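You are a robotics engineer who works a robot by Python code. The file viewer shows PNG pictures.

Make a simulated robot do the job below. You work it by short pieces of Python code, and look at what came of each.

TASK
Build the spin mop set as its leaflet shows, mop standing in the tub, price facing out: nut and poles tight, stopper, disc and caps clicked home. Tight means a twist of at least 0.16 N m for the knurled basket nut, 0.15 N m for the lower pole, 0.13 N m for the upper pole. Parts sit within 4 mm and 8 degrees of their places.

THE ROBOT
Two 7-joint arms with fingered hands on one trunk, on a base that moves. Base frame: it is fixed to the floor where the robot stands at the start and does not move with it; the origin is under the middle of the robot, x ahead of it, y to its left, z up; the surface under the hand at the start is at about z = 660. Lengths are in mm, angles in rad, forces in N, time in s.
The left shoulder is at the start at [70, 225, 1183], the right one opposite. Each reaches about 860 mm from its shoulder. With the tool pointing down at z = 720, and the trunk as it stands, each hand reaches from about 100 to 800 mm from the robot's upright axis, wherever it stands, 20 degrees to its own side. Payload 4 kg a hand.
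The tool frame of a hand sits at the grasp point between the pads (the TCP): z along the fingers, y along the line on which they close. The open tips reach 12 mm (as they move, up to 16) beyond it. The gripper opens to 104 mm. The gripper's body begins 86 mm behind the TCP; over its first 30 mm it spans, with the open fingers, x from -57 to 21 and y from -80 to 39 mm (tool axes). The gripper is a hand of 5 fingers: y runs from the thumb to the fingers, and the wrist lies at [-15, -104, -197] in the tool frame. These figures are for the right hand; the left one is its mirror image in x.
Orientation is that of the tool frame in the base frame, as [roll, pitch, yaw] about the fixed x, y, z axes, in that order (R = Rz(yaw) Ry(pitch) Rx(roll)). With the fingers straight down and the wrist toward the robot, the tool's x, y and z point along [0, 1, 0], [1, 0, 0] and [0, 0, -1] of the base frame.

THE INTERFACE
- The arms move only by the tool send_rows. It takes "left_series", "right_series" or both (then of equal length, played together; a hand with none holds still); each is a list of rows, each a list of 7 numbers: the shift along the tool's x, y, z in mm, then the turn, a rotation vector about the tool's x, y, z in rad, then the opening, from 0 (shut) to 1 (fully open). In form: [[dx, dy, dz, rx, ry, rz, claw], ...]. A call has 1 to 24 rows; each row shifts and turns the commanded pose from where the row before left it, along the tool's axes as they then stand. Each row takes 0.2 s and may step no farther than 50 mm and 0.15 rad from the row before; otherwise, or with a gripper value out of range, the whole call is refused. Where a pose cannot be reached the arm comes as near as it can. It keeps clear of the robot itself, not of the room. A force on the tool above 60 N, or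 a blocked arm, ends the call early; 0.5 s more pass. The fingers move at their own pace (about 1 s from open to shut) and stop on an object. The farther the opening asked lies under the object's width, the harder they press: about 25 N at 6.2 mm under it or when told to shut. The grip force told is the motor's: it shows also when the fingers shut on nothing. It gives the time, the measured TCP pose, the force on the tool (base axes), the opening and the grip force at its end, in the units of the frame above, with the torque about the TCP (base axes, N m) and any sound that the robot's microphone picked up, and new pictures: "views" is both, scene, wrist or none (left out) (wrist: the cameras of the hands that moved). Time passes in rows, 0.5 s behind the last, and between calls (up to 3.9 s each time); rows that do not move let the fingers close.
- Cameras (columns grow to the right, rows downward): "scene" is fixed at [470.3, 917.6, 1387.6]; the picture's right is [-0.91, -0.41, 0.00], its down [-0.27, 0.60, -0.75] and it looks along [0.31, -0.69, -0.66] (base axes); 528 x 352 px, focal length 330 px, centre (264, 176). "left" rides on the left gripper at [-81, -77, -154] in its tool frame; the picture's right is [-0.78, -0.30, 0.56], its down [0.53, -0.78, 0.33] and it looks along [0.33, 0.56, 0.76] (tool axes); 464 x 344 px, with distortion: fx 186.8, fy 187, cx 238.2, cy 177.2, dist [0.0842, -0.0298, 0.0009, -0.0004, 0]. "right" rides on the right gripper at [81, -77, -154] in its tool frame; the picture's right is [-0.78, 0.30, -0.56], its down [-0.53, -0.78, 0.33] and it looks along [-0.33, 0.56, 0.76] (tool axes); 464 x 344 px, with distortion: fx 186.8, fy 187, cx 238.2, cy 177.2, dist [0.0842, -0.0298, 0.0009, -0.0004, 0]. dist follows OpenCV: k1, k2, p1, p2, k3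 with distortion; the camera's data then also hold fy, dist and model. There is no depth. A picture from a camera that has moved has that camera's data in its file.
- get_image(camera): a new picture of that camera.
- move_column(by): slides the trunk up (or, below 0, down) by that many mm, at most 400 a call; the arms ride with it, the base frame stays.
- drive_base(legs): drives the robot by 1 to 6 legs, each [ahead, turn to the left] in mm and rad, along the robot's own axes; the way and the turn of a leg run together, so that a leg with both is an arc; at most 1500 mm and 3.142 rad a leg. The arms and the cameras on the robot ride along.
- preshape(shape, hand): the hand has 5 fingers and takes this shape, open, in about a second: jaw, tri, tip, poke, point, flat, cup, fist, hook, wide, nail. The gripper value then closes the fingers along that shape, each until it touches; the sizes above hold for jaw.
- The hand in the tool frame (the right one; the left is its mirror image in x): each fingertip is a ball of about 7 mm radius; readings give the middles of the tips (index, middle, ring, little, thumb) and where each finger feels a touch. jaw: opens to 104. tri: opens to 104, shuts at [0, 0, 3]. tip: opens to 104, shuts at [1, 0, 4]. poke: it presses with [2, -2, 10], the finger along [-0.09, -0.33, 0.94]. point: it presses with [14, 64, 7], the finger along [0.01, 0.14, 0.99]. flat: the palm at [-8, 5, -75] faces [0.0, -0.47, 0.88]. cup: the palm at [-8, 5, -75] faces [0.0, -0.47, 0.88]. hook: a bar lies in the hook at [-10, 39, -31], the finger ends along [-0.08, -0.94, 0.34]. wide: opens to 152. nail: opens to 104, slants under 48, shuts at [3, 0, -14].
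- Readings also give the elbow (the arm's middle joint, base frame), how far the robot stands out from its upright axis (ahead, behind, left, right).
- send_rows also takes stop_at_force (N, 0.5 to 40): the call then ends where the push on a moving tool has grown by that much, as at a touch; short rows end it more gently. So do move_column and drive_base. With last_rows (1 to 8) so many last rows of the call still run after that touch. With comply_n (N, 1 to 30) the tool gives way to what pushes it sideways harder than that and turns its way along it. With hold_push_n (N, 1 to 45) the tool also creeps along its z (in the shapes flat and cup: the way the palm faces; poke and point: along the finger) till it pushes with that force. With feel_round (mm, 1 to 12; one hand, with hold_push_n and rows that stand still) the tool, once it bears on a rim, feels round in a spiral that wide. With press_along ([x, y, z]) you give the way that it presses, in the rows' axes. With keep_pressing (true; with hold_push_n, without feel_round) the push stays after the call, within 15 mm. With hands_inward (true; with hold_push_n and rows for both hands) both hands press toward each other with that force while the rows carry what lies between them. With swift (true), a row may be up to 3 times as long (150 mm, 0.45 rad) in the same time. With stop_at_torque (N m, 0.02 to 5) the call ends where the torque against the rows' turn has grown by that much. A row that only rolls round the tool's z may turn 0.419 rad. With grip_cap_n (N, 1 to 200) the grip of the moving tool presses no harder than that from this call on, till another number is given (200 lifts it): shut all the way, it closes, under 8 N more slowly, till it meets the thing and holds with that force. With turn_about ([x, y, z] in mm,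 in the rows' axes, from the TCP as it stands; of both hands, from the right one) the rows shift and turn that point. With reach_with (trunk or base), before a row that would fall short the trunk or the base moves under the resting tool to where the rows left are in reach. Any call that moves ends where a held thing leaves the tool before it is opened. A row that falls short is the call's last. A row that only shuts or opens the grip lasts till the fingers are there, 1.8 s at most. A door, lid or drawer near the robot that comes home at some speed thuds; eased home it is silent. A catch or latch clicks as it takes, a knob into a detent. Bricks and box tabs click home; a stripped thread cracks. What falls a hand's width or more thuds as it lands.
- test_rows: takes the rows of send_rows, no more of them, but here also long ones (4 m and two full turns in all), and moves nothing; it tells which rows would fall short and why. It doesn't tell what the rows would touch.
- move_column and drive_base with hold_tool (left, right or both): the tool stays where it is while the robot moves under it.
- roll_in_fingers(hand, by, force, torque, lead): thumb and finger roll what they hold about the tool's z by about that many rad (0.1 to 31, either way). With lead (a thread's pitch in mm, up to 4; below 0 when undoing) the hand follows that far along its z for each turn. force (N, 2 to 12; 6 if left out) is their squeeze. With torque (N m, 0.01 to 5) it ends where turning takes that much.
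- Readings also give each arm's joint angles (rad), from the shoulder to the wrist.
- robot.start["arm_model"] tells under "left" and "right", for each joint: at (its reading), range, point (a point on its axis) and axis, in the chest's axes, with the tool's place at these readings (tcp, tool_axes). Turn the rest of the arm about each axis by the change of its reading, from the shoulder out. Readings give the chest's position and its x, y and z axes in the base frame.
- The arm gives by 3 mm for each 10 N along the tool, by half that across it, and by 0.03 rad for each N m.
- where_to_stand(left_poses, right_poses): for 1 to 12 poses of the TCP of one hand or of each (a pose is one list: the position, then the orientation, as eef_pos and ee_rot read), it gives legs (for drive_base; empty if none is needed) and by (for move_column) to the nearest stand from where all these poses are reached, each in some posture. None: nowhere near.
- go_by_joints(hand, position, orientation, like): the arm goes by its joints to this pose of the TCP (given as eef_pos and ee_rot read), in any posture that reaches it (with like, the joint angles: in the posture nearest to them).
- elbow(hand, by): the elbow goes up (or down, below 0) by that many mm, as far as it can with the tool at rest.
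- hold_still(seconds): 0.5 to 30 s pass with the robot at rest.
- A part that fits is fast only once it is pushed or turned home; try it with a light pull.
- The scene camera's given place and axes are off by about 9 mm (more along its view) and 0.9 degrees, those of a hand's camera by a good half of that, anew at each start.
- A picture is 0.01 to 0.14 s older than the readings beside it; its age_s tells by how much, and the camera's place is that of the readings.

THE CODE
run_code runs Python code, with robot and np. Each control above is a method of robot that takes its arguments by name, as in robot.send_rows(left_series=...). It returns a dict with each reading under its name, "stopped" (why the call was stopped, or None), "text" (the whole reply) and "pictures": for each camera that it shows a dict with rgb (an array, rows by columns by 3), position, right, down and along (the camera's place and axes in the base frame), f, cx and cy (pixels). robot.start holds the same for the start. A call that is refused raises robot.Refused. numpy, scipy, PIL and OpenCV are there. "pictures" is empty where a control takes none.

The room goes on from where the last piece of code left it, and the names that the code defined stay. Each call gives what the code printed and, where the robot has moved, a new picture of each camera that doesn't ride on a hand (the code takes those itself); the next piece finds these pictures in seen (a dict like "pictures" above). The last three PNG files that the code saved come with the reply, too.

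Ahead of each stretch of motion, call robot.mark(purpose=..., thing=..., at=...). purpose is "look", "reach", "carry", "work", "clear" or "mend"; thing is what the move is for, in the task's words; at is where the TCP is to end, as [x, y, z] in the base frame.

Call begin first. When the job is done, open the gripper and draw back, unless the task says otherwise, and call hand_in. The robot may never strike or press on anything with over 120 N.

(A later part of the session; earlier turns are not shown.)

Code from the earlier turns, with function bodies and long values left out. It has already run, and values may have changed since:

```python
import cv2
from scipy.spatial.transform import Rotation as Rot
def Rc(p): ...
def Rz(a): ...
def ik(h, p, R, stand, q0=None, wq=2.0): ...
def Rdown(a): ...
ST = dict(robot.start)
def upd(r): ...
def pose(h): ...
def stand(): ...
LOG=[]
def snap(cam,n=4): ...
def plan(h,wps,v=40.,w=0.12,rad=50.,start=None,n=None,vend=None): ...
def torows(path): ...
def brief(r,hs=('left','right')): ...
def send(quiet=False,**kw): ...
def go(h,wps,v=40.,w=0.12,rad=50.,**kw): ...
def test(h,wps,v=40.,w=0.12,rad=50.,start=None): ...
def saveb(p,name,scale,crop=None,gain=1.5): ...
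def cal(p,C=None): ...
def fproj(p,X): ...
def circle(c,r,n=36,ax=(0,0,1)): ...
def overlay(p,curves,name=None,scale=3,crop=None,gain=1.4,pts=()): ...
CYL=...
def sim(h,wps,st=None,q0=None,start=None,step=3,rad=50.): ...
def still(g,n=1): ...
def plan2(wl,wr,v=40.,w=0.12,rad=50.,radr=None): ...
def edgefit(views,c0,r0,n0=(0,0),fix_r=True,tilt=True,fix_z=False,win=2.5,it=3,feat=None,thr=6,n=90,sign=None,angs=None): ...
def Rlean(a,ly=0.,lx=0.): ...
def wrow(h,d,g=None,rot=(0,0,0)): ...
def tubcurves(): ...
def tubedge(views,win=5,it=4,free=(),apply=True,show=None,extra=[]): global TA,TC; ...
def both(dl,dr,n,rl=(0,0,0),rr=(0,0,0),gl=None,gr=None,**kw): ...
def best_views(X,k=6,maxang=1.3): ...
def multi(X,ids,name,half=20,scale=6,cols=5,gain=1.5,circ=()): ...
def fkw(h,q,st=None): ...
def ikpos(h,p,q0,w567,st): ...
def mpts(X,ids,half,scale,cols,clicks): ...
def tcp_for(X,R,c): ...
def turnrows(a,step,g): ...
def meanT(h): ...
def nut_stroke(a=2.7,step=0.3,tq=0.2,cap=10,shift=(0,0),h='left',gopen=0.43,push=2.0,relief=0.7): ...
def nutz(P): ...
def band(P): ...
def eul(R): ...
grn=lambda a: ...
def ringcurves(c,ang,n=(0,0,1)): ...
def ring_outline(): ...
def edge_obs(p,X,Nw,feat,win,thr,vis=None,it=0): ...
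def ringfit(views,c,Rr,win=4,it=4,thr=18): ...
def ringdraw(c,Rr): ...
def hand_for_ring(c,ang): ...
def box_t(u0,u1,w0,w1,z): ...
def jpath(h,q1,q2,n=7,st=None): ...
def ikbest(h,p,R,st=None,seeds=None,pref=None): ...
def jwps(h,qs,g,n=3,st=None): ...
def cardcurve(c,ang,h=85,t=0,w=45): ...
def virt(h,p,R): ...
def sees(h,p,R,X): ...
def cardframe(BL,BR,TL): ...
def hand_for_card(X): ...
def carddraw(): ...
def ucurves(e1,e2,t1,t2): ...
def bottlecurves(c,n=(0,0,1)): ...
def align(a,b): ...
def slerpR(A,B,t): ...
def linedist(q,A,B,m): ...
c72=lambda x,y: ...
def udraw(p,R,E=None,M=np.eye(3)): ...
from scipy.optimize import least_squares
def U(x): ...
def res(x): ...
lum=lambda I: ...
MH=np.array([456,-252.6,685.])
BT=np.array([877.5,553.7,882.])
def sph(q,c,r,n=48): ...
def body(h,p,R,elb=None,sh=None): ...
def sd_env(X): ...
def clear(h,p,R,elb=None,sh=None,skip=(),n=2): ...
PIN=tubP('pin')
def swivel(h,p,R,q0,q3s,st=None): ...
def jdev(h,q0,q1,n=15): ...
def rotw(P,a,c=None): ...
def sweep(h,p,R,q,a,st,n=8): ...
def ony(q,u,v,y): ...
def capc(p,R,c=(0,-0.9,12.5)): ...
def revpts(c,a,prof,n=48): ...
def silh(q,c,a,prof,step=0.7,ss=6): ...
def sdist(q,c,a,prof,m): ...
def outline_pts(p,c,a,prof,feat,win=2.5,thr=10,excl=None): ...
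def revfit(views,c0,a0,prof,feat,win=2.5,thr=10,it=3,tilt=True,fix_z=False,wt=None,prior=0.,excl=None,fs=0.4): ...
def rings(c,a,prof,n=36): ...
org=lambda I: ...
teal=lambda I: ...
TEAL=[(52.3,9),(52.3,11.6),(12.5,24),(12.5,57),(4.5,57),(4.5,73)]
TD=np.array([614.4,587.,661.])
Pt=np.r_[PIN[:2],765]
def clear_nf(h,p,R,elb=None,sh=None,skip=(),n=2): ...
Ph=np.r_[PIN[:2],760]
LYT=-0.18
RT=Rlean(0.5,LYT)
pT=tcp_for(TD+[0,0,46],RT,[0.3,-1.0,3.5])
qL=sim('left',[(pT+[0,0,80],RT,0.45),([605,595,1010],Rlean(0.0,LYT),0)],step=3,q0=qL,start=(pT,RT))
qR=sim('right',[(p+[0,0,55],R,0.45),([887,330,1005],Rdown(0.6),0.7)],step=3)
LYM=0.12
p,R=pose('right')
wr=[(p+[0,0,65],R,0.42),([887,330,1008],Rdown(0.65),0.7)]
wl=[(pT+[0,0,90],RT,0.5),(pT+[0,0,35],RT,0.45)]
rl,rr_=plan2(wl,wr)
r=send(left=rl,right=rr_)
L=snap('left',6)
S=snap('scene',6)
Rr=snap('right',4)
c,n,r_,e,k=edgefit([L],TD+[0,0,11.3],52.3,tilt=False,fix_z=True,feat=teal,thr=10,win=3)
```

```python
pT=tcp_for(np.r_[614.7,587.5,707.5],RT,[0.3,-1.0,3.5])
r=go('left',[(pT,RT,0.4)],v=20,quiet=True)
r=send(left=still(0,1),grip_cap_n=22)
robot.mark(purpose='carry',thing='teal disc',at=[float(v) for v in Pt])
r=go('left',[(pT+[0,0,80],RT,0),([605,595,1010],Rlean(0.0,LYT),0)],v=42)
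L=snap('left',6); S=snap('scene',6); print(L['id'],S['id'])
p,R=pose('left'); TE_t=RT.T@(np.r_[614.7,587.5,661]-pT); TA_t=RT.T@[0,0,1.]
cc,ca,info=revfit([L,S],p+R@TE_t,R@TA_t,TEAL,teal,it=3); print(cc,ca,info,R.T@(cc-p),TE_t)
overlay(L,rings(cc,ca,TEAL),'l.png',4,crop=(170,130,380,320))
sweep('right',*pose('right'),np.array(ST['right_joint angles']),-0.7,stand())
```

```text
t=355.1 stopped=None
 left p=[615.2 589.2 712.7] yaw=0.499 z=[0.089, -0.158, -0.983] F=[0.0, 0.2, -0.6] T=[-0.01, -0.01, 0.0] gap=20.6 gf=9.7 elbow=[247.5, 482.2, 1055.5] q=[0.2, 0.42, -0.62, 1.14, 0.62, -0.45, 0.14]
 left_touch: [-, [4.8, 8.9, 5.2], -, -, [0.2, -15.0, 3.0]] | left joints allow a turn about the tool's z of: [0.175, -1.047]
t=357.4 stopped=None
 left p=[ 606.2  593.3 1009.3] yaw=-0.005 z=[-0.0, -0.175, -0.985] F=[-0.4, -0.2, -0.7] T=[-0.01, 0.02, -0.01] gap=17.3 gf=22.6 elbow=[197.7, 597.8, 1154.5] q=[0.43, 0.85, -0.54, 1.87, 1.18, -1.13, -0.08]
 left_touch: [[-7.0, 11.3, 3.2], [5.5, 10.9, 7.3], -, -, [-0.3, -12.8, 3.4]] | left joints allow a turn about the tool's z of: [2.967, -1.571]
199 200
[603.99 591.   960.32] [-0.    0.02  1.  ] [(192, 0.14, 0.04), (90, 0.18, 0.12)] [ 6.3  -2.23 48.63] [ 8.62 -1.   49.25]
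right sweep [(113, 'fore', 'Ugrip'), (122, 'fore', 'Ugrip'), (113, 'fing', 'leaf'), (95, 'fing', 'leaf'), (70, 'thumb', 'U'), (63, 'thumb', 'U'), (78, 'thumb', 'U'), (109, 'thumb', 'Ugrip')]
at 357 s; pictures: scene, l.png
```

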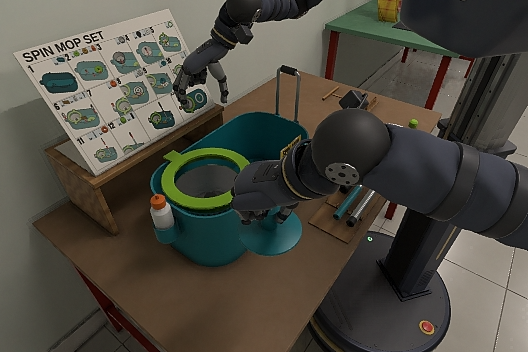

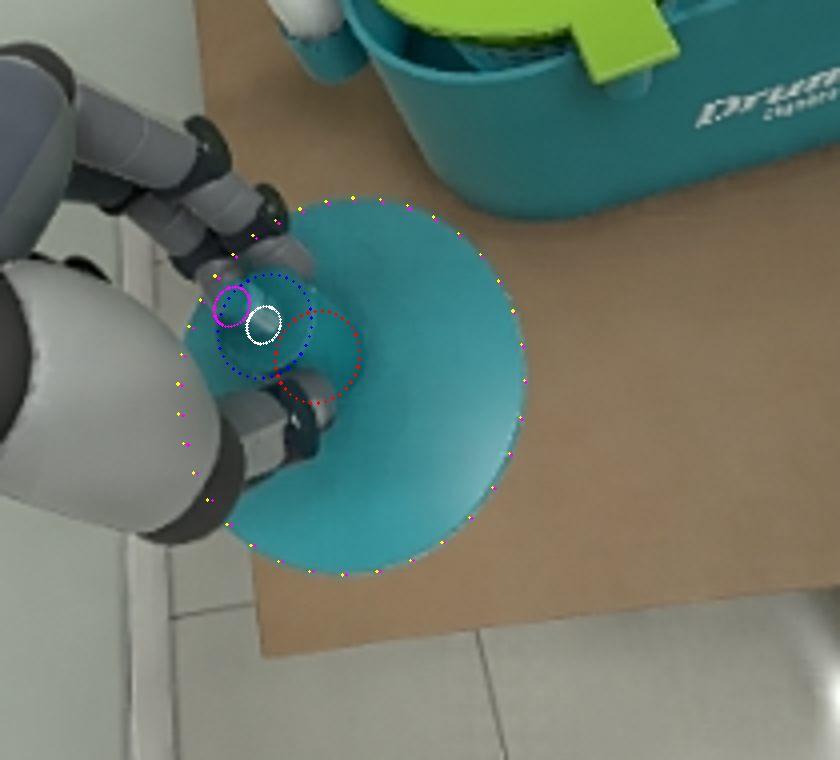

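```python
CYL.pop('teal',None); CYL['gcap']=(np.array([392,-385,0.]),18,692)
qR=np.array(ST['right_joint angles']); p,R=pose('right'); RP=Rlean(-0.1,LYM); Pm=np.r_[PIN[:2],725]
for hd in (0,-0.15):
  for ym in (0.2,-0.2):
    print('--',hd,ym); RM=Rlean(ym,LYM); st=(360,122,hd,1352)
    q=sim('right',[([800,-190,830],Rlean(0.1,LYM/2),1),([600,-245,765],RM,1),(MH+[10,0,60],RM,1),(MH+[0,0,11],RM,1)],st=st,q0=qR,start=(rotw(p,hd-0.7),Rz(hd-0.7)@R),step=5)
    q1,e,pts=ik('right',MH+[0,0,11],RM,st,[-0.7,0.3,0,1.7,0,-0.3,0.3],wq=1.); print('   alt',q1,round(e),pts[3].round(0))
    q1,e,pts=ik('right',Pm,RP,st,[0.1,-0.2,-0.5,1.1,-0.6,-0.7,0.9],wq=1.); print('   place',q1,round(e),pts[3].round(0))
```

```text
-- 0 0.2
[ 897.  -58. 1007.] e=0 [ 0.63  0.7  -0.86  1.95  0.42 -1.41  0.95] elb [ 596. -303. 1148.] [(109, 'thumb', 'Ugrip'), (111, 'thumb', 'U')]
[ 830. -150.  884.] e=0 [ 0.29  0.98 -0.87  1.88  0.36 -0.85  0.95] elb [ 498. -369. 1169.] [(122, 'cam', 'Ugrip'), (131, 'cam', 'U')]
[ 687. -221.  793.] e=0 [-0.3   1.13 -0.66  1.79 -0.01 -0.33  1.16] elb [ 400. -396. 1201.] [(150, 'fing', 'table'), (220, 'thumb', 'cstand')]
[ 502. -251.  750.] e=0 [-0.99  0.8  -0.09  1.68 -0.34  0.08  1.04] elb [ 248. -339. 1209.] [(107, 'fing', 'table'), (139, 'thumb', 'gcap')]
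[ 456. -253.  696.] e=0 [-0.91  0.63 -0.1   1.42 -0.4   0.26  0.93] elb [ 231. -296. 1171.] [(53, 'fing', 'table'), (96, 'thumb', 'gcap')]
   alt [-0.89  0.72 -0.22  1.42  0.07  0.25  0.55] 0 [ 247. -317. 1179.]
   place [ 0.05 -0.28 -0.51  1.04 -0.74 -0.72  1.05] 0 [ 464.   -3. 1039.]
-- 0 -0.2
[ 897.  -58. 1007.] e=0 [ 0.63  0.7  -0.86  1.95  0.42 -1.41  0.95] elb [ 596. -303. 1148.] [(109, 'thumb', 'Ugrip'), (111, 'thumb', 'U')]
[ 830. -150.  884.] e=0 [ 0.29  0.98 -0.87  1.88  0.36 -0.85  0.95] elb [ 498. -369. 1169.] [(122, 'cam', 'Ugrip'), (131, 'cam', 'U')]
[ 687. -221.  793.] e=0 [-0.38  1.05 -0.57  1.84 -0.14 -0.51  1.37] elb [ 381. -384. 1184.] [(150, 'fing', 'table'), (215, 'fing', 'cstand')]
[ 502. -251.  750.] e=0 [-1.02  0.6  -0.01  1.75 -0.71 -0.14  1.53] elb [ 208. -289. 1193.] [(107, 'fing', 'table'), (138, 'fing', 'cstand')]
[ 456. -253.  696.] e=0 [-0.94  0.34  0.14  1.49 -0.81  0.14  1.38] elb [ 191. -215. 1153.] [(53, 'fing', 'table'), (89, 'fing', 'gcap')]
   alt [-0.95  0.44  0.02  1.49  0.17  0.1   0.51] 0 [ 199. -244. 1162.]
   place [ 0.05 -0.28 -0.51  1.04 -0.74 -0.72  1.05] 0 [ 464.   -3. 1039.]
-- -0.15 0.2
[ 864. -137. 1007.] e=0 [ 0.63  0.7  -0.86  1.95  0.42 -1.41  0.95] elb [ 530. -334. 1148.] [(164, 'cam', 'Ugrip'), (174, 'thumb', 'U')]
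[ 809. -182.  859.] e=0 [ 0.37  0.87 -0.95  1.75  0.42 -0.76  0.77] elb [ 451. -364. 1147.] [(154, 'cam', 'Ugrip'), (160, 'cam', 'U')]
[ 648. -232.  781.] e=0 [-0.11  1.08 -0.83  1.74  0.2  -0.28  0.85] elb [ 348. -392. 1184.] [(137, 'fing', 'table'), (192, 'fing', 'cstand')]
[ 467. -252.  736.] e=0 [-0.83  0.91 -0.3   1.63 -0.06  0.08  0.75] elb [ 218. -344. 1198.] [(93, 'fing', 'table'), (119, 'thumb', 'gcap')]
[ 456. -253.  696.] e=0 [-0.72  0.83 -0.37  1.46 -0.09  0.17  0.73] elb [ 223. -325. 1168.] [(53, 'fing', 'table'), (96, 'thumb', 'gcap')]
   alt [-0.71  0.85 -0.41  1.46  0.08  0.17  0.58] 0 [ 228. -330. 1170.]
   place [ 0.11 -0.36 -0.58  0.89 -0.76 -0.67  1.04] 0 [ 464.    7. 1051.]
-- -0.15 -0.2
[ 864. -137. 1007.] e=0 [ 0.63  0.7  -0.86  1.95  0.42 -1.41  0.95] elb [ 530. -334. 1148.] [(164, 'cam', 'Ugrip'), (174, 'thumb', 'U')]
[ 809. -182.  859.] e=0 [ 0.37  0.87 -0.95  1.75  0.42 -0.77  0.77] elb [ 451. -364. 1146.] [(153, 'cam', 'Ugrip'), (160, 'cam', 'U')]
[ 648. -232.  781.] e=0 [-0.29  0.96 -0.62  1.81 -0.06 -0.49  1.18] elb [ 315. -366. 1158.] [(137, 'fing', 'table'), (182, 'fing', 'cstand')]
[ 467. -252.  736.] e=0 [-0.93  0.65 -0.1   1.7  -0.52 -0.1   1.28] elb [ 169. -277. 1178.] [(93, 'fing', 'table'), (116, 'fing', 'gcap')]
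[ 456. -253.  696.] e=0 [-0.84  0.54 -0.09  1.52 -0.57  0.02  1.23] elb [ 175. -249. 1148.] [(53, 'fing', 'table'), (89, 'fing', 'gcap')]
   alt [-0.84  0.55 -0.1   1.52  0.18  0.02  0.49] 0 [ 176. -252. 1149.]
   place [ 0.11 -0.36 -0.58  0.89 -0.76 -0.67  1.04] 0 [ 464.    7. 1051.]
at 357 s; pictures: none, as the robot has not moved
```

```python
robot.mark(purpose='reach',thing='mop head',at=[456.,-253.,696.])
r=upd(robot.drive_base(legs=[[0,-0.72]])); brief(r,('right','left')); print(stand())
for ym in (-0.6,-0.9):
    RM=Rlean(ym,LYM); wM=[([810,-190,830],Rlean(-0.15,LYM/2),0.85),([610,-260,765],RM,1),(MH+[10,-3,65],RM,1),(MH+[0,0,45],RM,1)]
    q=sim('right',wM+[(MH+[0,0,11],RM,1)],step=3); test('right',wM+[(MH+[0,0,11],RM,1)])
L=snap('left',6); saveb(L,'l.png',2); print(L['id'])
```

```text
t=360.1 stopped=None
 right p=[ 895.   -67.1 1007.6] yaw=-0.061 z=[-0.001, 0.003, -1.0] F=[0.3, -0.7, 0.2] T=[-0.05, 0.0, 0.01] gap=72.6 gf=0.0 elbow=[589.4, -307.6, 1151.4] q=[0.63, 0.7, -0.86, 1.95, 0.41, -1.41, 0.95]
 left p=[ 855.1  316.5 1009.6] yaw=-0.719 z=[-0.116, -0.131, -0.985] F=[-0.3, 0.4, -0.7] T=[-0.02, 0.0, 0.01] gap=17.6 gf=21.6 elbow=[547.1, 586.0, 1153.8] q=[0.43, 0.85, -0.54, 1.87, 1.18, -1.13, -0.08]
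 left_touch: [[-7.5, 11.4, 3.2], [4.6, 10.6, 5.8], -, -, [-0.8, -12.7, 1.5]]
(359.7, 121.8, np.float64(-0.01900151355005727), 1352.7)
[ 895.  -67. 1008.] e=0 [ 0.64  0.69 -0.87  1.94  0.41 -1.41  0.95] elb [ 589. -306. 1148.] [(116, 'thumb', 'Ugrip'), (118, 'thumb', 'U')]
[ 861. -116.  937.] e=0 [ 0.44  0.83 -0.86  1.93  0.34 -1.18  1.02] elb [ 531. -340. 1147.] [(103, 'cam', 'Ugrip'), (115, 'cam', 'U')]
[ 816. -177.  849.] e=0 [ 0.2   0.93 -0.84  1.81  0.2  -0.86  1.15] elb [ 475. -362. 1151.] [(129, 'cam', 'Ugrip'), (135, 'cam', 'U')]
[ 721. -221.  801.] e=0 [-0.18  0.99 -0.69  1.85 -0.12 -0.79  1.55] elb [ 401. -373. 1161.] [(158, 'fing', 'table'), (185, 'cam', 'Ugrip')]
[ 613. -255.  768.] e=0 [-0.57  0.97 -0.53  1.85 -0.46 -0.77  1.96] elb [ 329. -369. 1178.] [(125, 'fing', 'table'), (141, 'fing', 'cstand')]
[ 497. -256.  752.] e=0 [-0.88  0.9  -0.46  1.81 -0.87 -0.74  2.29] elb [ 269. -355. 1204.] [(109, 'fing', 'table'), (130, 'fing', 'gcap')]
[ 456. -253.  696.] e=0 [-0.82  0.75 -0.52  1.55 -1.13 -0.66  2.49] elb [ 252. -319. 1170.] [(53, 'fing', 'table'), (76, 'fing', 'gcap')]
every row is in reach
right fingertips at the last pose, as now bent (base frame): [[494.0, -268.0, 693.0], [484.0, -283.0, 692.0], [430.0, -274.0, 749.0], [421.0, -282.0, 754.0], [417.0, -226.0, 693.0]]
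[ 895.  -67. 1008.] e=0 [ 0.64  0.69 -0.87  1.94  0.41 -1.41  0.95] elb [ 589. -306. 1148.] [(116, 'thumb', 'Ugrip'), (118, 'thumb', 'U')]
[ 862. -114.  939.] e=0 [ 0.44  0.83 -0.86  1.94  0.34 -1.18  1.02] elb [ 533. -339. 1146.] [(103, 'cam', 'Ugrip'), (116, 'cam', 'U')]
[ 819. -174.  853.] e=0 [ 0.21  0.93 -0.84  1.82  0.21 -0.87  1.14] elb [ 478. -361. 1151.] [(126, 'cam', 'Ugrip'), (132, 'cam', 'U')]
[ 735. -216.  806.] e=0 [-0.13  0.95 -0.7   1.85 -0.1  -0.88  1.56] elb [ 408. -365. 1149.] [(163, 'fing', 'table'), (168, 'cam', 'Ugrip')]
[ 644. -248.  776.] e=0 [-0.44  0.9  -0.57  1.87 -0.34 -0.99  1.96] elb [ 345. -355. 1153.] [(133, 'fing', 'table'), (156, 'fing', 'cstand')]
[ 532. -258.  757.] e=0 [-0.73  0.88 -0.53  1.87 -0.6  -0.98  2.28] elb [ 287. -349. 1178.] [(114, 'fing', 'table'), (133, 'fing', 'cstand')]
[ 456. -253.  706.] e=0 [-0.79  0.75 -0.58  1.64 -0.88 -0.89  2.5 ] elb [ 257. -319. 1165.] [(63, 'fing', 'table'), (77, 'fing', 'gcap')]
[ 456. -253.  696.] e=0 [-0.76  0.73 -0.59  1.6  -0.9  -0.87  2.52] elb [ 258. -313. 1158.] [(53, 'fing', 'table'), (71, 'fing', 'gcap')]
every row is in reach
right fingertips at the last pose, as now bent (base frame): [[487.0, -280.0, 693.0], [473.0, -291.0, 692.0], [424.0, -266.0, 749.0], [414.0, -272.0, 754.0], [426.0, -217.0, 693.0]]
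201
at 360 s; pictures: scene, l.png
```

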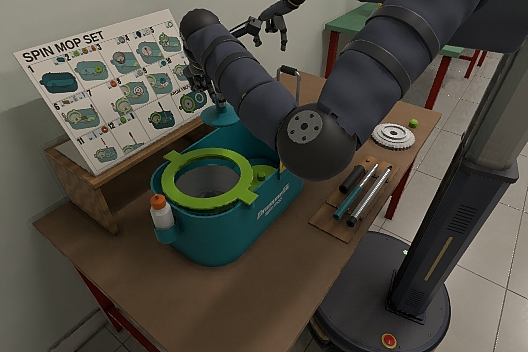

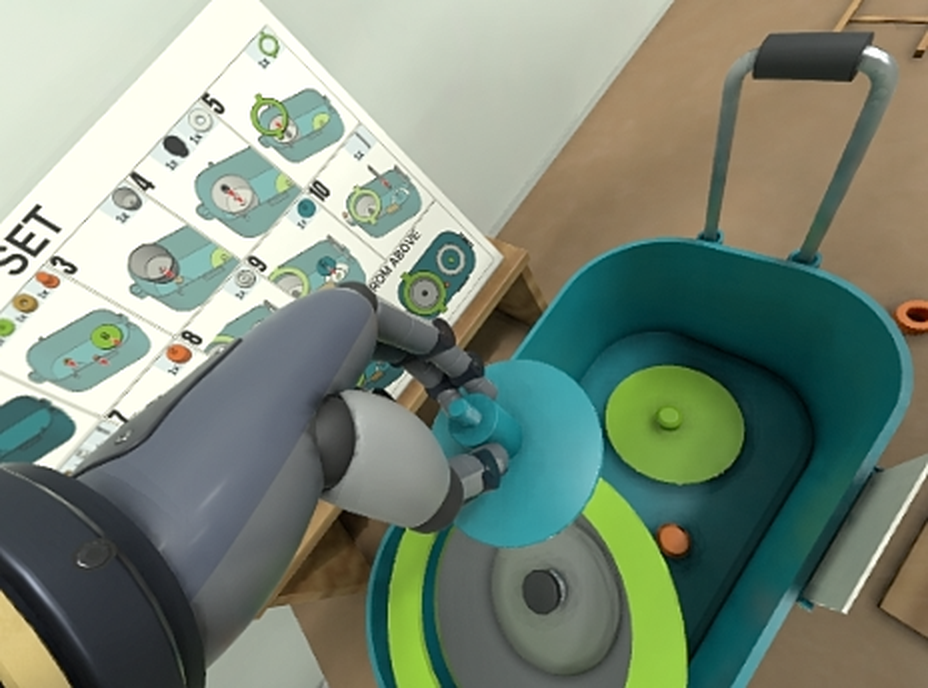

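```python
RM=Rlean(-0.7,LYM); wM=[([810,-190,830],Rlean(-0.15,LYM/2),0.85),([610,-260,765],RM,1),(MH+[8,-2,60],RM,1),(MH+[0,0,38],RM,1)]
r=go('right',wM,v=45)
Rr=snap('right',6); print(Rr['id'],ST['right_fingertips'])
c,n,r_,e,k=edgefit([Rr],MH,14.3,tilt=False,fix_z=True,feat=lambda I:-lum(I),thr=8,win=3); print(c,e,k)
MOP=[(14.3,0),(45,0),(45,10),(41,10),(60,0)]
overlay(Rr,rings(MH,[0,0,1.],MOP,60),'r.png',4,crop=(100,100,360,344),gain=1.1)
```

```text
t=363.8 stopped=None
 right p=[ 453.3 -251.2  723.1] yaw=-0.701 z=[0.078, 0.091, -0.993] F=[0.4, -0.4, 0.2] T=[-0.02, 0.02, 0.0] gap=102.7 gf=0.0 elbow=[254.3, -328.0, 1191.8] q=[-0.88, 0.8, -0.52, 1.68, -1.01, -0.77, 2.46]
 left_touch: [[-5.7, 12.0, 3.1], [7.4, 11.0, 6.7], -, -, [-0.3, -13.6, 3.3]] | right joints allow a turn about the tool's z of: [4.712, -2.094]
202 [[9.6, 56.7, 2.9], [-7.8, 59.1, 4.2], [-25.1, -7.0, -56.3], [-35.4, -8.6, -61.8], [0.2, -58.7, 1.5]]
[ 456.5  -252.61  685.  ] 0.5153611687210178 [89]
at 364 s; pictures: scene, r.png
```

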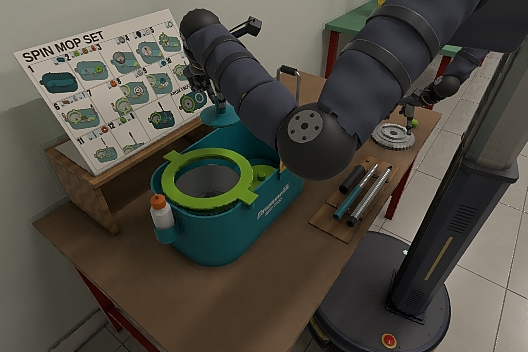

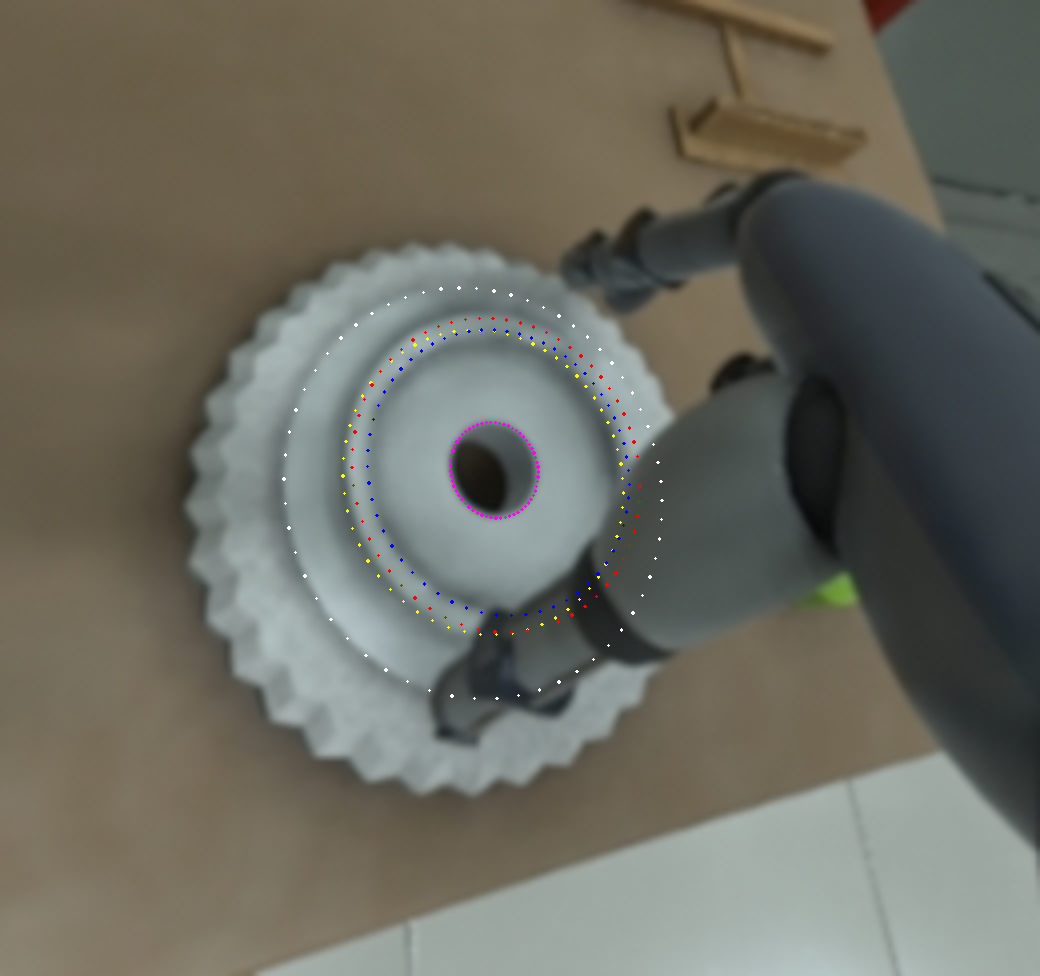

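```python
RM=Rlean(-0.7,0.09,-0.02); MHc=np.r_[(MH[:2]+c[:2])/2,685]
pg=tcp_for(MHc+[0,0,7],RM,[0,-0.3,3.3])+[0,0,1.0]; print(pg)
rows=torows(plan('right',[(pg+[0,0,8],RM,1)],v=9,w=0.03))
dn=[*map(float,RM.T@[0,0,-2.2]),0,0,0,1]
r=send(right=rows+[dn]*6,stop_at_force=3); print(ST['right_fingertips'])
p,R=pose('right'); print([ (p+R@np.array(ST['right_fingertips'][i])-MHc).round(1) for i in (0,1,4)])
Rr=snap('right',6); overlay(Rr,rings(MHc,[0,0,1.],MOP,60),'r.png',4,crop=(100,100,360,344),gain=1.1)
```

```text
[ 456.24 -252.98  696.29]
t=366.7 stopped=stopped in row 10 (right hand): the force on the tool changed by as much as was asked; the commanded pose now lies on the row's line, as far along as the tool got
 right p=[ 458.8 -254.5  693.7] yaw=-0.699 z=[0.071, 0.062, -0.996] F=[0.0, -1.3, 1.4] T=[0.05, 0.05, 0.03] gap=103.1 gf=0.0 elbow=[252.5, -312.6, 1162.9] q=[-0.79, 0.72, -0.54, 1.56, -1.04, -0.74, 2.45]
 left_touch: [[-6.0, 10.8, 3.1], [7.7, 10.8, 6.0], -, -, [0.4, -12.5, 2.5]] | right_touch: [-, [-8.7, 55.9, 8.8], -, -, [0.0, -60.0, 8.2]] | right joints allow a turn about the tool's z of: [4.712, -2.793] | stopped in row 10 (right hand): the force on the tool changed by as much as was asked; the commanded pose now lies on the row's line, as far along as the tool got
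[[9.6, 56.7, 2.9], [-8.9, 59.3, 4.0], [-25.1, -7.0, -56.3], [-35.4, -8.6, -61.8], [-0.3, -60.1, 1.8]]
[array([ 52.3, -30.9,   7.5]), array([ 42.5, -46.6,   4.8]), array([-43.5,  36.7,   6. ])]
at 367 s; pictures: scene, r.png
```

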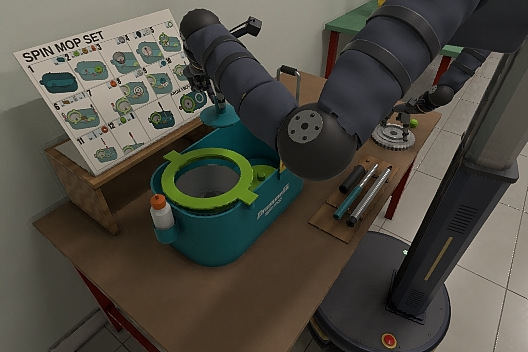

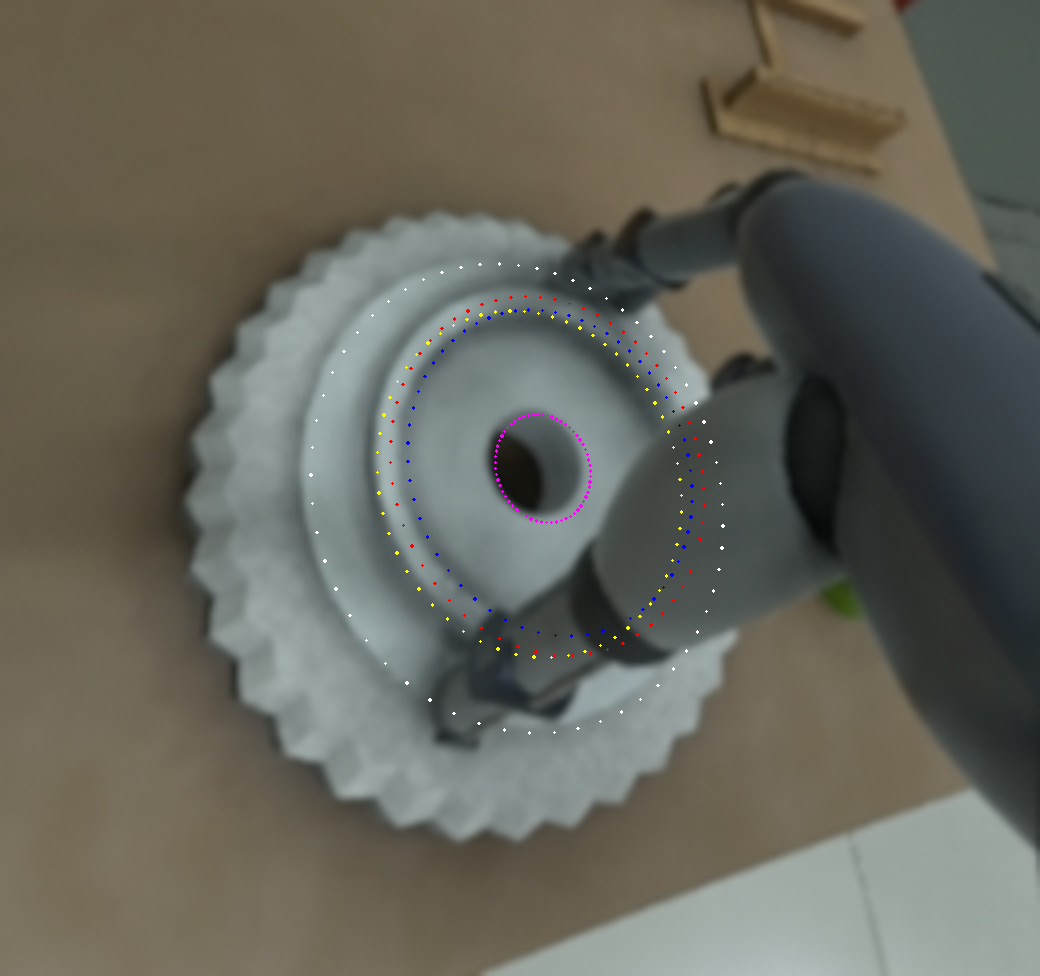

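```python
r=send(right=[wrow('right',[0,0,1.0],1),wrow('right',[0,0,0],0)]+still(0,1),grip_cap_n=18); print(ST['right_fingertips'])
robot.mark(purpose='carry',thing='mop head',at=[float(v) for v in Pm])
r=send(right=[wrow('right',[0,0,4],0),wrow('right',[0,0,8],0),wrow('right',[0,0,12],0),wrow('right',[0,0,10],0)]+still(0,2)); print(ST.get('right_mean force'))
Rr=snap('right',6); p,R=pose('right'); MH_t=RM.T@(MHc-[0,0,1]-(pg-[0,0,2])); MA_t=RM.T@[0,0,1.]
overlay(Rr,rings(p+R@MH_t,R@MA_t,MOP,60),'r.png',4,crop=(100,100,360,344),gain=1.1)
```

```text
t=367.8 stopped=None
 right p=[ 457.4 -253.3  695.8] yaw=-0.699 z=[0.072, 0.061, -0.996] F=[-1.5, 1.5, 6.6] T=[-0.32, -0.16, 0.0] gap=94.9 gf=18.0 elbow=[251.9, -312.2, 1161.6] q=[-0.8, 0.73, -0.54, 1.57, -1.04, -0.75, 2.44]
 left_touch: [[-7.1, 9.6, 2.6], [7.0, 9.3, 5.7], -, -, [0.9, -13.3, 3.1]] | right_touch: [[6.0, 45.0, 2.8], [-11.9, 58.1, 12.1], -, -, [0.1, -45.6, 3.9]] | right joints allow a turn about the tool's z of: [4.712, -2.793]
[[7.2, 51.0, 5.0], [-9.3, 56.2, 4.1], [-25.3, -7.8, -57.4], [-36.2, -8.1, -63.8], [0.2, -48.9, 3.7]]
t=369.2 stopped=None
 right p=[ 457.1 -255.4  729.7] yaw=-0.708 z=[0.073, 0.057, -0.996] F=[0.5, -0.1, -1.2] T=[-0.02, 0.01, 0.0] gap=90.8 gf=17.7 elbow=[248.8, -329.7, 1187.5] q=[-0.89, 0.79, -0.5, 1.71, -0.98, -0.81, 2.39]
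 left_touch: [[-7.4, 11.2, 2.8], [7.8, 9.9, 6.6], -, -, [0.1, -13.3, 2.4]] | right_touch: [[7.9, 46.2, 2.6], [-7.8, 48.3, 5.4], -, -, [1.4, -43.9, 4.2]] | right joints allow a turn about the tool's z of: [4.712, -2.094]
[-0.39, -0.13, -0.53]
at 369 s; pictures: scene, r.png
```

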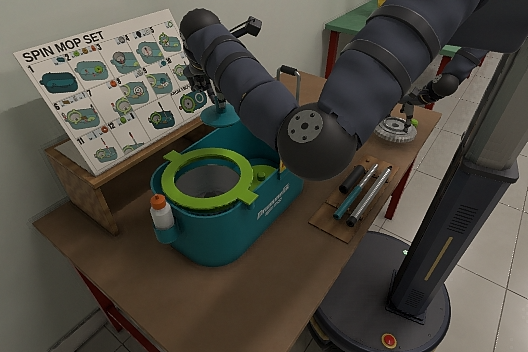

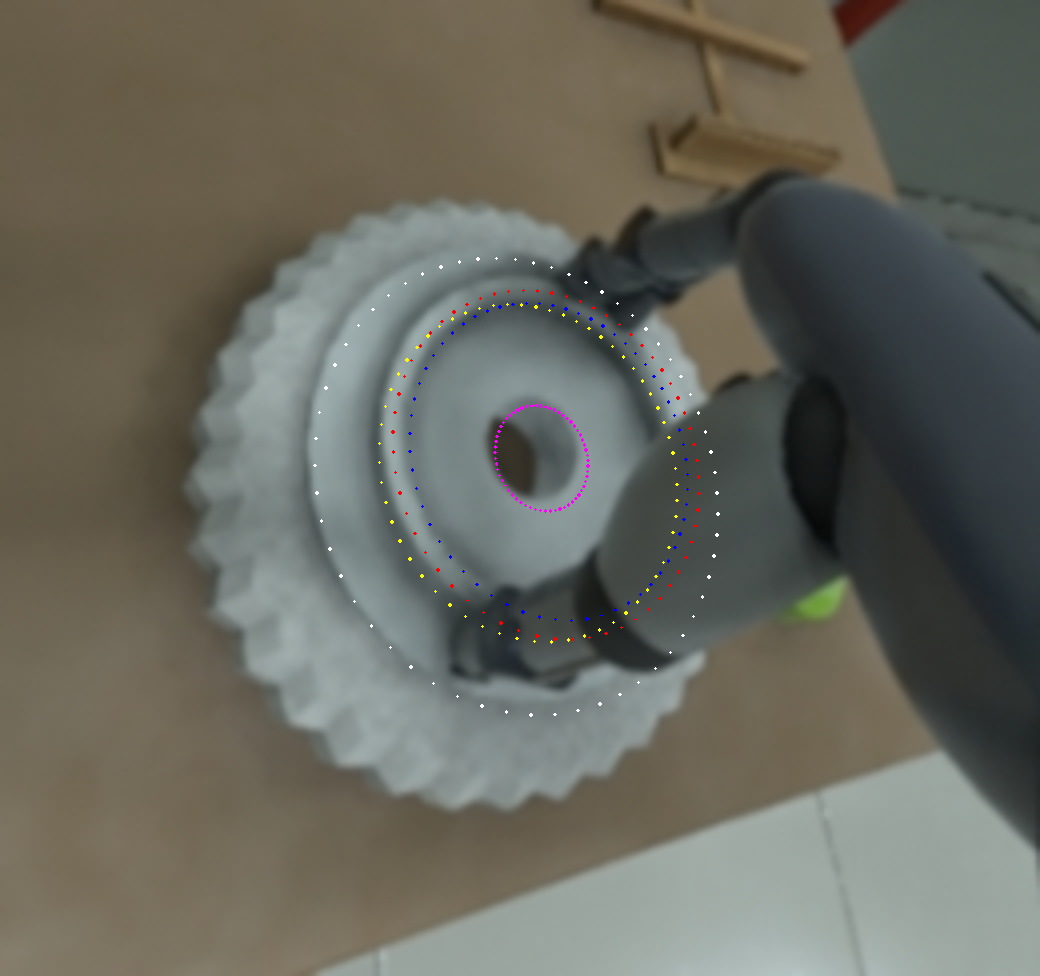

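```python
def multicirc(views,c0,a0,specs,it=3,win=2.5,tilt=True,fix_z=False,prior=0.):
    """specs: (r,z,feat,thr); fit centre and axis of a stack of circles"""
    c=np.array(c0,float); a=np.array(a0,float)/np.linalg.norm(a0); a00=a.copy()
    for k in range(it):
        obs=[]
        for p in views:
            for j,(r,z,feat,thr) in enumerate(specs):
                C=circle(np.zeros(3),1,72,a); X=c+a*z+r*C
                i,m,nn=edge_obs(p,X,C,feat,win if k==0 else min(win,1.5),thr,it=np.cross(a,C)) if False else eo(p,X,C,np.cross(a,C),feat,win if k==0 else min(win,1.5),thr)
                if len(i): obs.append((cal(p),a*z+r*C[i],m,nn))
        e1=np.cross(a,[0,1,0]); e1/=np.linalg.norm(e1); e2=np.cross(a,e1)
        def f(x):
            Q=Rot.from_rotvec((x[3]*e1+x[4]*e2)*tilt).as_matrix(); cc=c+x[:3]*[1,1,0 if fix_z else 1]
            return np.r_[np.concatenate([((fproj(q,cc+X@Q.T)-m)*nn).sum(1) for q,X,m,nn in obs]),0.02*x,prior*(Q@a-a00)]
        s=least_squares(f,np.zeros(5),loss='cauchy',f_scale=0.4,x_scale=[1,1,1,.02,.02]); x=s.x
        c=c+x[:3]*[1,1,0 if fix_z else 1]; a=Rot.from_rotvec((x[3]*e1+x[4]*e2)*tilt).as_matrix()@a
    return c,a,[len(o[2]) for o in obs],round(float(np.median(np.abs(s.fun))),2)
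def eo(p,X,Nw,T,feat,win,thr):
    q=cal(p); im=np.asarray(p['rgb'],np.float32); cc=(X-q['position'])@Rc(q).T
    ok=(cc[:,2]>20)&(np.hypot(cc[:,0],cc[:,1])<1.7*cc[:,2])
    uv=fproj(q,X); t=fproj(q,X+T)-uv; t/=np.linalg.norm(t,axis=1)[:,None]+1e-9; nn=np.c_[-t[:,1],t[:,0]]; nn*=np.sign(((fproj(q,X+Nw)-uv)*nn).sum(1))[:,None]
    s=np.arange(-win-1,win+1.01,0.25); XY=(uv[:,None]+s[None,:,None]*nn[:,None]).astype(np.float32)
    F=feat(cv2.remap(im,XY[...,0],XY[...,1],cv2.INTER_CUBIC)); g=F[:,:-8]-F[:,8:]; k=g.argmax(1)
    ok&=(g.max(1)>thr)&(k>0)&(k<g.shape[1]-1)&(uv.min(1)>3)&(uv[:,0]<im.shape[1]-4)&(uv[:,1]<im.shape[0]-4)
    if 'mask' in p: ii=np.clip(uv.round().astype(int),0,[im.shape[1]-1,im.shape[0]-1]); ok&=p['mask'][ii[:,1],ii[:,0]]==0
    i=np.where(ok)[0]; return i,uv[i]+s[4:-4][k[i]][:,None]*nn[i],nn[i]
# outline of the fringe against the table, calibrated on the picture before the grip
wht=lambda I:2*I[...,2]-I[...,0]
for rr in (80,82,84):
    print(rr,multicirc([LOG[202]],MHc,[0,0,1],[(14.3,0,lambda I:-lum(I),6),(rr,-13,wht,12)],win=4,tilt=False,fix_z=True))
S=snap('scene',6); L=snap('left',6); print(Rr['id'],S['id'],L['id'])
multi(p+R@MH_t,[Rr['id'],S['id'],L['id']],'m.png',half=40,scale=6,cols=3,gain=1.1,circ=rings(p+R@MH_t,R@MA_t,MOP,40))
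```

```text
80 (array([ 456.46, -253.05,  685.  ]), array([0., 0., 1.]), [72, 32], 0.27)
82 (array([ 456.58, -252.86,  685.  ]), array([0., 0., 1.]), [72, 44], 0.3)
84 (array([ 456.41, -252.49,  685.  ]), array([0., 0., 1.]), [72, 18], 0.28)
204 205 206
at 369 s; pictures: m.png
```

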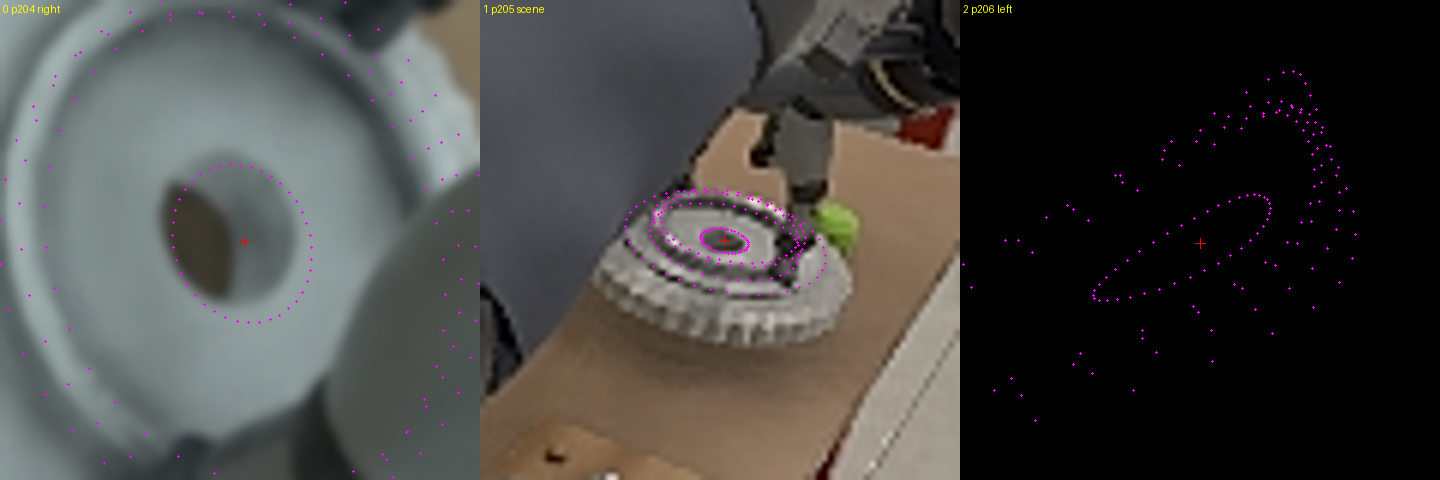

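```python
dark=lambda I:-lum(I)
MSP=[(14.3,0,dark,5),(82,-13,wht,12),(41,10,dark,6)]
print('before',multicirc([LOG[202]],MHc,[0,0,1],MSP,win=3))
print('before',multicirc([LOG[202],LOG[168]],MHc,[0,0,1],MSP,win=3))
c0=p+R@(MH_t+[0,2,2])
for vs in ([Rr],[Rr,S]):
    mc,ma,n,e=multicirc(vs,c0,R@MA_t,MSP,win=4,it=4); print(mc,ma,n,e,'tool',R.T@(mc-p),R.T@ma)
overlay(Rr,rings(mc,ma,MOP+[(82,-13),(14.3,-24)],60),'r.png',4,crop=(100,100,360,344),gain=1.1)
multi(mc,[S['id']],'m.png',half=40,scale=10,cols=1,gain=1.1,circ=rings(mc,ma,[(14.3,0),(45,10),(82,-24)],40))
```

```text
before (array([ 456.64, -253.77,  681.63]), array([0.  , 0.02, 1.  ]), [72, 46, 57], 0.28)
before (array([ 456.3 , -252.75,  685.06]), array([-0.01, -0.01,  1.  ]), [72, 43, 42, 72, 62, 60], 0.28)
[ 460.89 -255.72  715.09] [-0.04 -0.    1.  ] [72, 43, 34] 0.25 tool [ 0.89  2.82 14.8 ] [ 0.06 -0.01 -1.  ]
[ 460.46 -254.61  717.42] [-0.02 -0.01  1.  ] [72, 45, 34, 70, 24, 41] 0.35 tool [ 1.65  1.81 12.52] [ 0.07  0.01 -1.  ]
at 369 s; pictures: r.png, m.png
```

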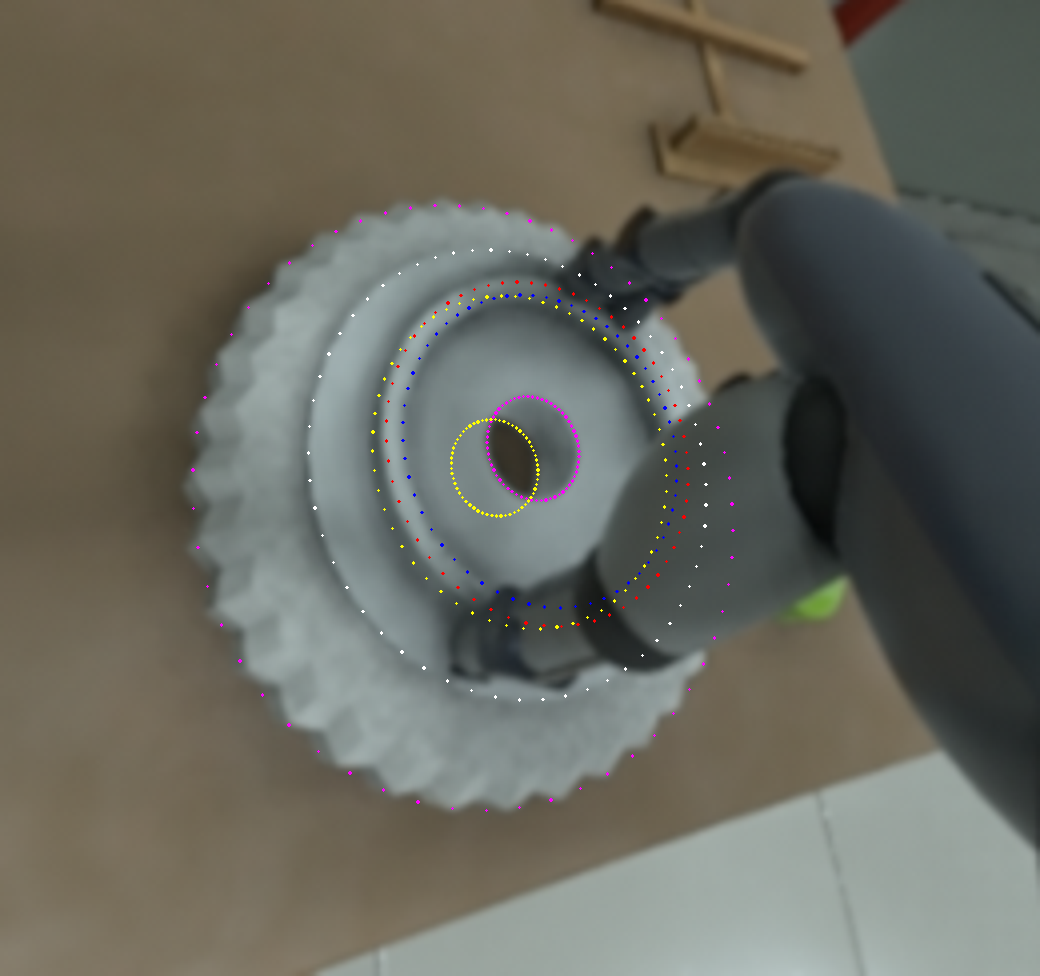

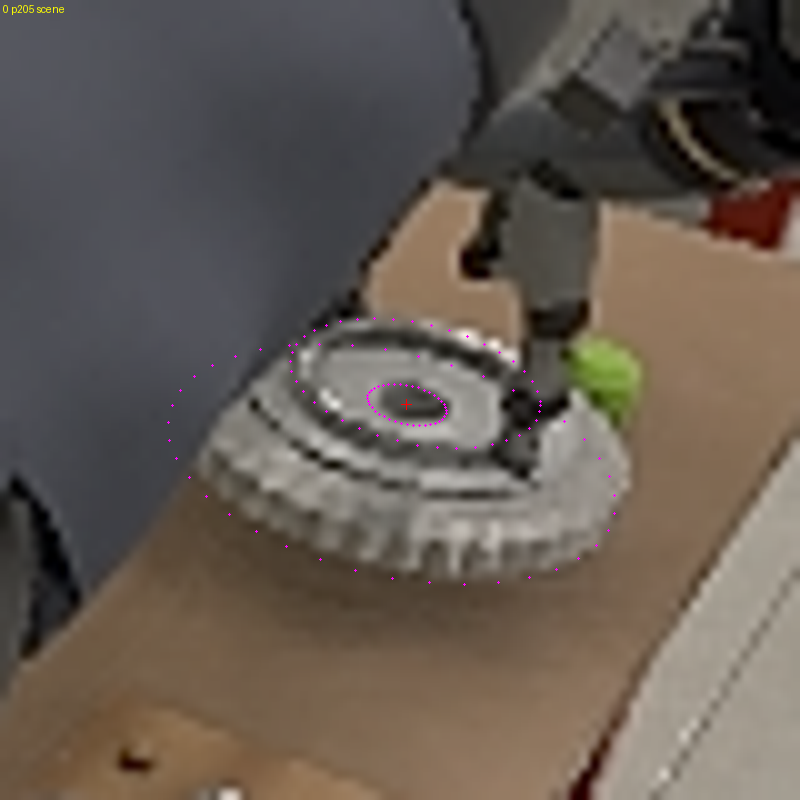

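```python
MH_t=np.array([1.6,1.8,12.3]); MA_t=np.array([0.075,0.012,-1.]); MA_t/=np.linalg.norm(MA_t)
def heldclear(c,a,r,h0,h1,skip=('table',)):
    X=np.vstack([circle(np.array(c)+np.array(a)*z,rr,24,a) for z in (h0,h1) for rr in (r,r/2)])
    return sorted((round(float(d.min())),k) for k,d in sd_env(X).items() if k not in skip)[0]
def simh(h,wps,ct,at,r,h0,h1,step=3,st=None,q0=None,start=None,v=40.,skip=('table',)):
    st=st or stand(); q=np.array(ST[h+'_joint angles'] if q0 is None else q0); path=plan(h,wps,v=v,start=start)
    for i,(p,R,g) in enumerate(path):
        q,e,pts=ik(h,p,R,st,q)
        if i%step==0 or i==len(path)-1: print(p.round(0),'e=%.0f'%e,q,'elb',pts[3].round(0),clear(h,p,R,pts[3],pts[1],skip=skip,n=1),'held',heldclear(p+R@ct,R@at,r,h0,h1,skip))
    return q
p,R=pose('right'); print(p,ST['time_s'])
RP=Rlean(-0.08,0.12,0); Pm=tcp_for(np.r_[PIN[:2],714],RP,MH_t); print(Pm)
Lm=lambda y:Rlean(y,0.08,-0.01)
wA=[([560,-190,790],Lm(-0.1),0),([615,20,850],Lm(0.6),0),([650,150,965],Lm(0.45),0),([770,190,968],Lm(0.05),0),(Pm+[0,0,200],RP,0),(Pm+[0,0,40],RP,0)]
wB=[([620,-250,800],Lm(-0.4),0),([850,-150,990],Lm(0.0),0),([860,-20,1075],Lm(0.1),0),([815,190,1075],Lm(0.1),0),(Pm+[0,0,230],RP,0),(Pm+[0,0,40],RP,0)]
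for w in (wA,wB):
    simh('right',w,MH_t,MA_t,84,-24,0); test('right',w); print()
PL3=np.array([885,405,1005.]); RL3=Rlean(-0.75,LYT)
print(sees('left',PL3,RL3,[np.r_[PIN[:2],705],np.r_[PIN[:2],745],PL3+RL3@[6,-2,38]]))
```

```text
[ 457.1 -255.4  729.7] 369.2
[801.41 190.97 726.02]
[ 457. -255.  730.] e=0 [-0.89  0.79 -0.49  1.72 -0.97 -0.81  2.39] elb [ 247. -329. 1189.] [(94, 'fing', 'gcap')] held (46, 'gcap')
[ 505. -225.  758.] e=0 [-0.83  0.92 -0.55  1.85 -0.91 -0.76  2.16] elb [ 279. -357. 1199.] [(160, 'fing', 'gcap')] held (102, 'gcap')
[ 560. -176.  792.] e=0 [-0.64  1.05 -0.67  2.   -0.72 -0.67  1.81] elb [ 329. -383. 1205.] [(220, 'fing', 'cstand')] held (166, 'cstand')
[590. -74. 823.] e=0 [-0.32  1.01 -0.93  2.13 -0.42 -0.71  1.27] elb [ 372. -373. 1169.] [(145, 'fing', 'U')] held (116, 'U')
[618.  33. 864.] e=0 [ 0.01  0.82 -1.14  2.21 -0.1  -0.9   0.84] elb [ 431. -334. 1116.] [(56, 'fing', 'U')] held (23, 'tub')
[643. 122. 940.] e=0 [ 0.13  0.48 -1.16  2.3  -0.09 -1.37  0.8 ] elb [ 469. -240. 1055.] [(36, 'fing', 'U')] held (21, 'U')
[733. 178. 967.] e=0 [ 0.26  0.13 -1.07  2.05 -0.17 -1.59  0.91] elb [ 519. -132. 1037.] [(40, 'fing', 'Ugrip')] held (16, 'U')
[801. 191. 890.] e=0 [ 0.28  0.02 -1.    1.65 -0.27 -1.38  1.13] elb [ 527.  -97. 1038.] [(45, 'palm', 'Ugrip')] held (24, 'ring')
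[801. 191. 776.] e=0 [ 0.25 -0.01 -1.03  1.28 -0.36 -1.05  1.29] elb [ 518.  -86. 1036.] [(31, 'cam', 'card')] held (24, 'ring')
[801. 191. 766.] e=0 [ 0.25 -0.01 -1.03  1.24 -0.37 -1.02  1.3 ] elb [ 519.  -84. 1037.] [(25, 'cam', 'card')] held (24, 'ring')
every row is in reach
right fingertips at the last pose, as now bent (base frame): [[851.0, 200.0, 759.0], [850.0, 182.0, 758.0], [792.0, 162.0, 826.0], [790.0, 150.0, 829.0], [752.0, 198.0, 759.0]]

[ 457. -255.  730.] e=0 [-0.89  0.79 -0.49  1.72 -0.97 -0.81  2.39] elb [ 247. -329. 1189.] [(94, 'fing', 'gcap')] held (46, 'gcap')
[ 541. -253.  766.] e=0 [-0.77  0.96 -0.51  1.87 -0.72 -0.8   2.13] elb [ 296. -366. 1199.] [(143, 'fing', 'cstand')] held (87, 'cstand')
[ 642. -240.  819.] e=0 [-0.51  1.13 -0.58  2.01 -0.35 -0.78  1.8 ] elb [ 362. -397. 1214.] [(200, 'fing', 'cstand')] held (135, 'cstand')
[ 728. -203.  889.] e=0 [-0.16  1.18 -0.64  2.12  0.06 -0.87  1.42] elb [ 413. -404. 1215.] [(183, 'cam', 'Ugrip')] held (182, 'U')
[ 813. -166.  960.] e=0 [ 0.23  1.09 -0.69  2.1   0.44 -1.01  1.03] elb [ 472. -391. 1196.] [(172, 'cam', 'Ugrip')] held (132, 'U')
[ 855.  -90. 1029.] e=0 [ 0.52  0.88 -0.75  2.11  0.57 -1.29  0.89] elb [ 544. -352. 1169.] [(145, 'thumb', 'Ugrip')] held (62, 'U')
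[ 852.   16. 1074.] e=0 [ 0.71  0.59 -0.87  2.14  0.5  -1.58  0.96] elb [ 617. -279. 1148.] [(101, 'thumb', 'Ugrip')] held (31, 'Ugrip')
[ 828.  130. 1075.] e=0 [ 0.77  0.27 -1.04  2.05  0.32 -1.75  1.09] elb [ 657. -181. 1130.] [(100, 'fing', 'Ugrip')] held (31, 'Ugrip')
[ 807.  191. 1002.] e=0 [ 0.67  0.13 -1.21  1.88  0.09 -1.68  1.28] elb [ 636. -132. 1099.] [(68, 'fing', 'Ugrip')] held (36, 'Ugrip')
[801. 191. 886.] e=0 [ 0.53  0.14 -1.3   1.64 -0.06 -1.42  1.43] elb [ 598. -134. 1072.] [(45, 'palm', 'Ugrip')] held (24, 'ring')
[801. 191. 777.] e=0 [ 0.46  0.08 -1.36  1.28 -0.17 -1.11  1.55] elb [ 577. -113. 1060.] [(31, 'fore', 'U')] held (24, 'ring')
[801. 191. 766.] e=0 [ 0.46  0.07 -1.37  1.24 -0.19 -1.08  1.56] elb [ 576. -109. 1059.] [(25, 'cam', 'card')] held (24, 'ring')
every row is in reach
right fingertips at the last pose, as now bent (base frame): [[852.0, 200.0, 759.0], [850.0, 182.0, 758.0], [793.0, 162.0, 826.0], [791.0, 150.0, 829.0], [752.0, 198.0, 759.0]]

(array([ 791.,  419., 1172.]), [((358, 175), 'ok'), ((360, 167), 'ok'), ((251, 222), 'NO')])
at 369 s; pictures: scene
```

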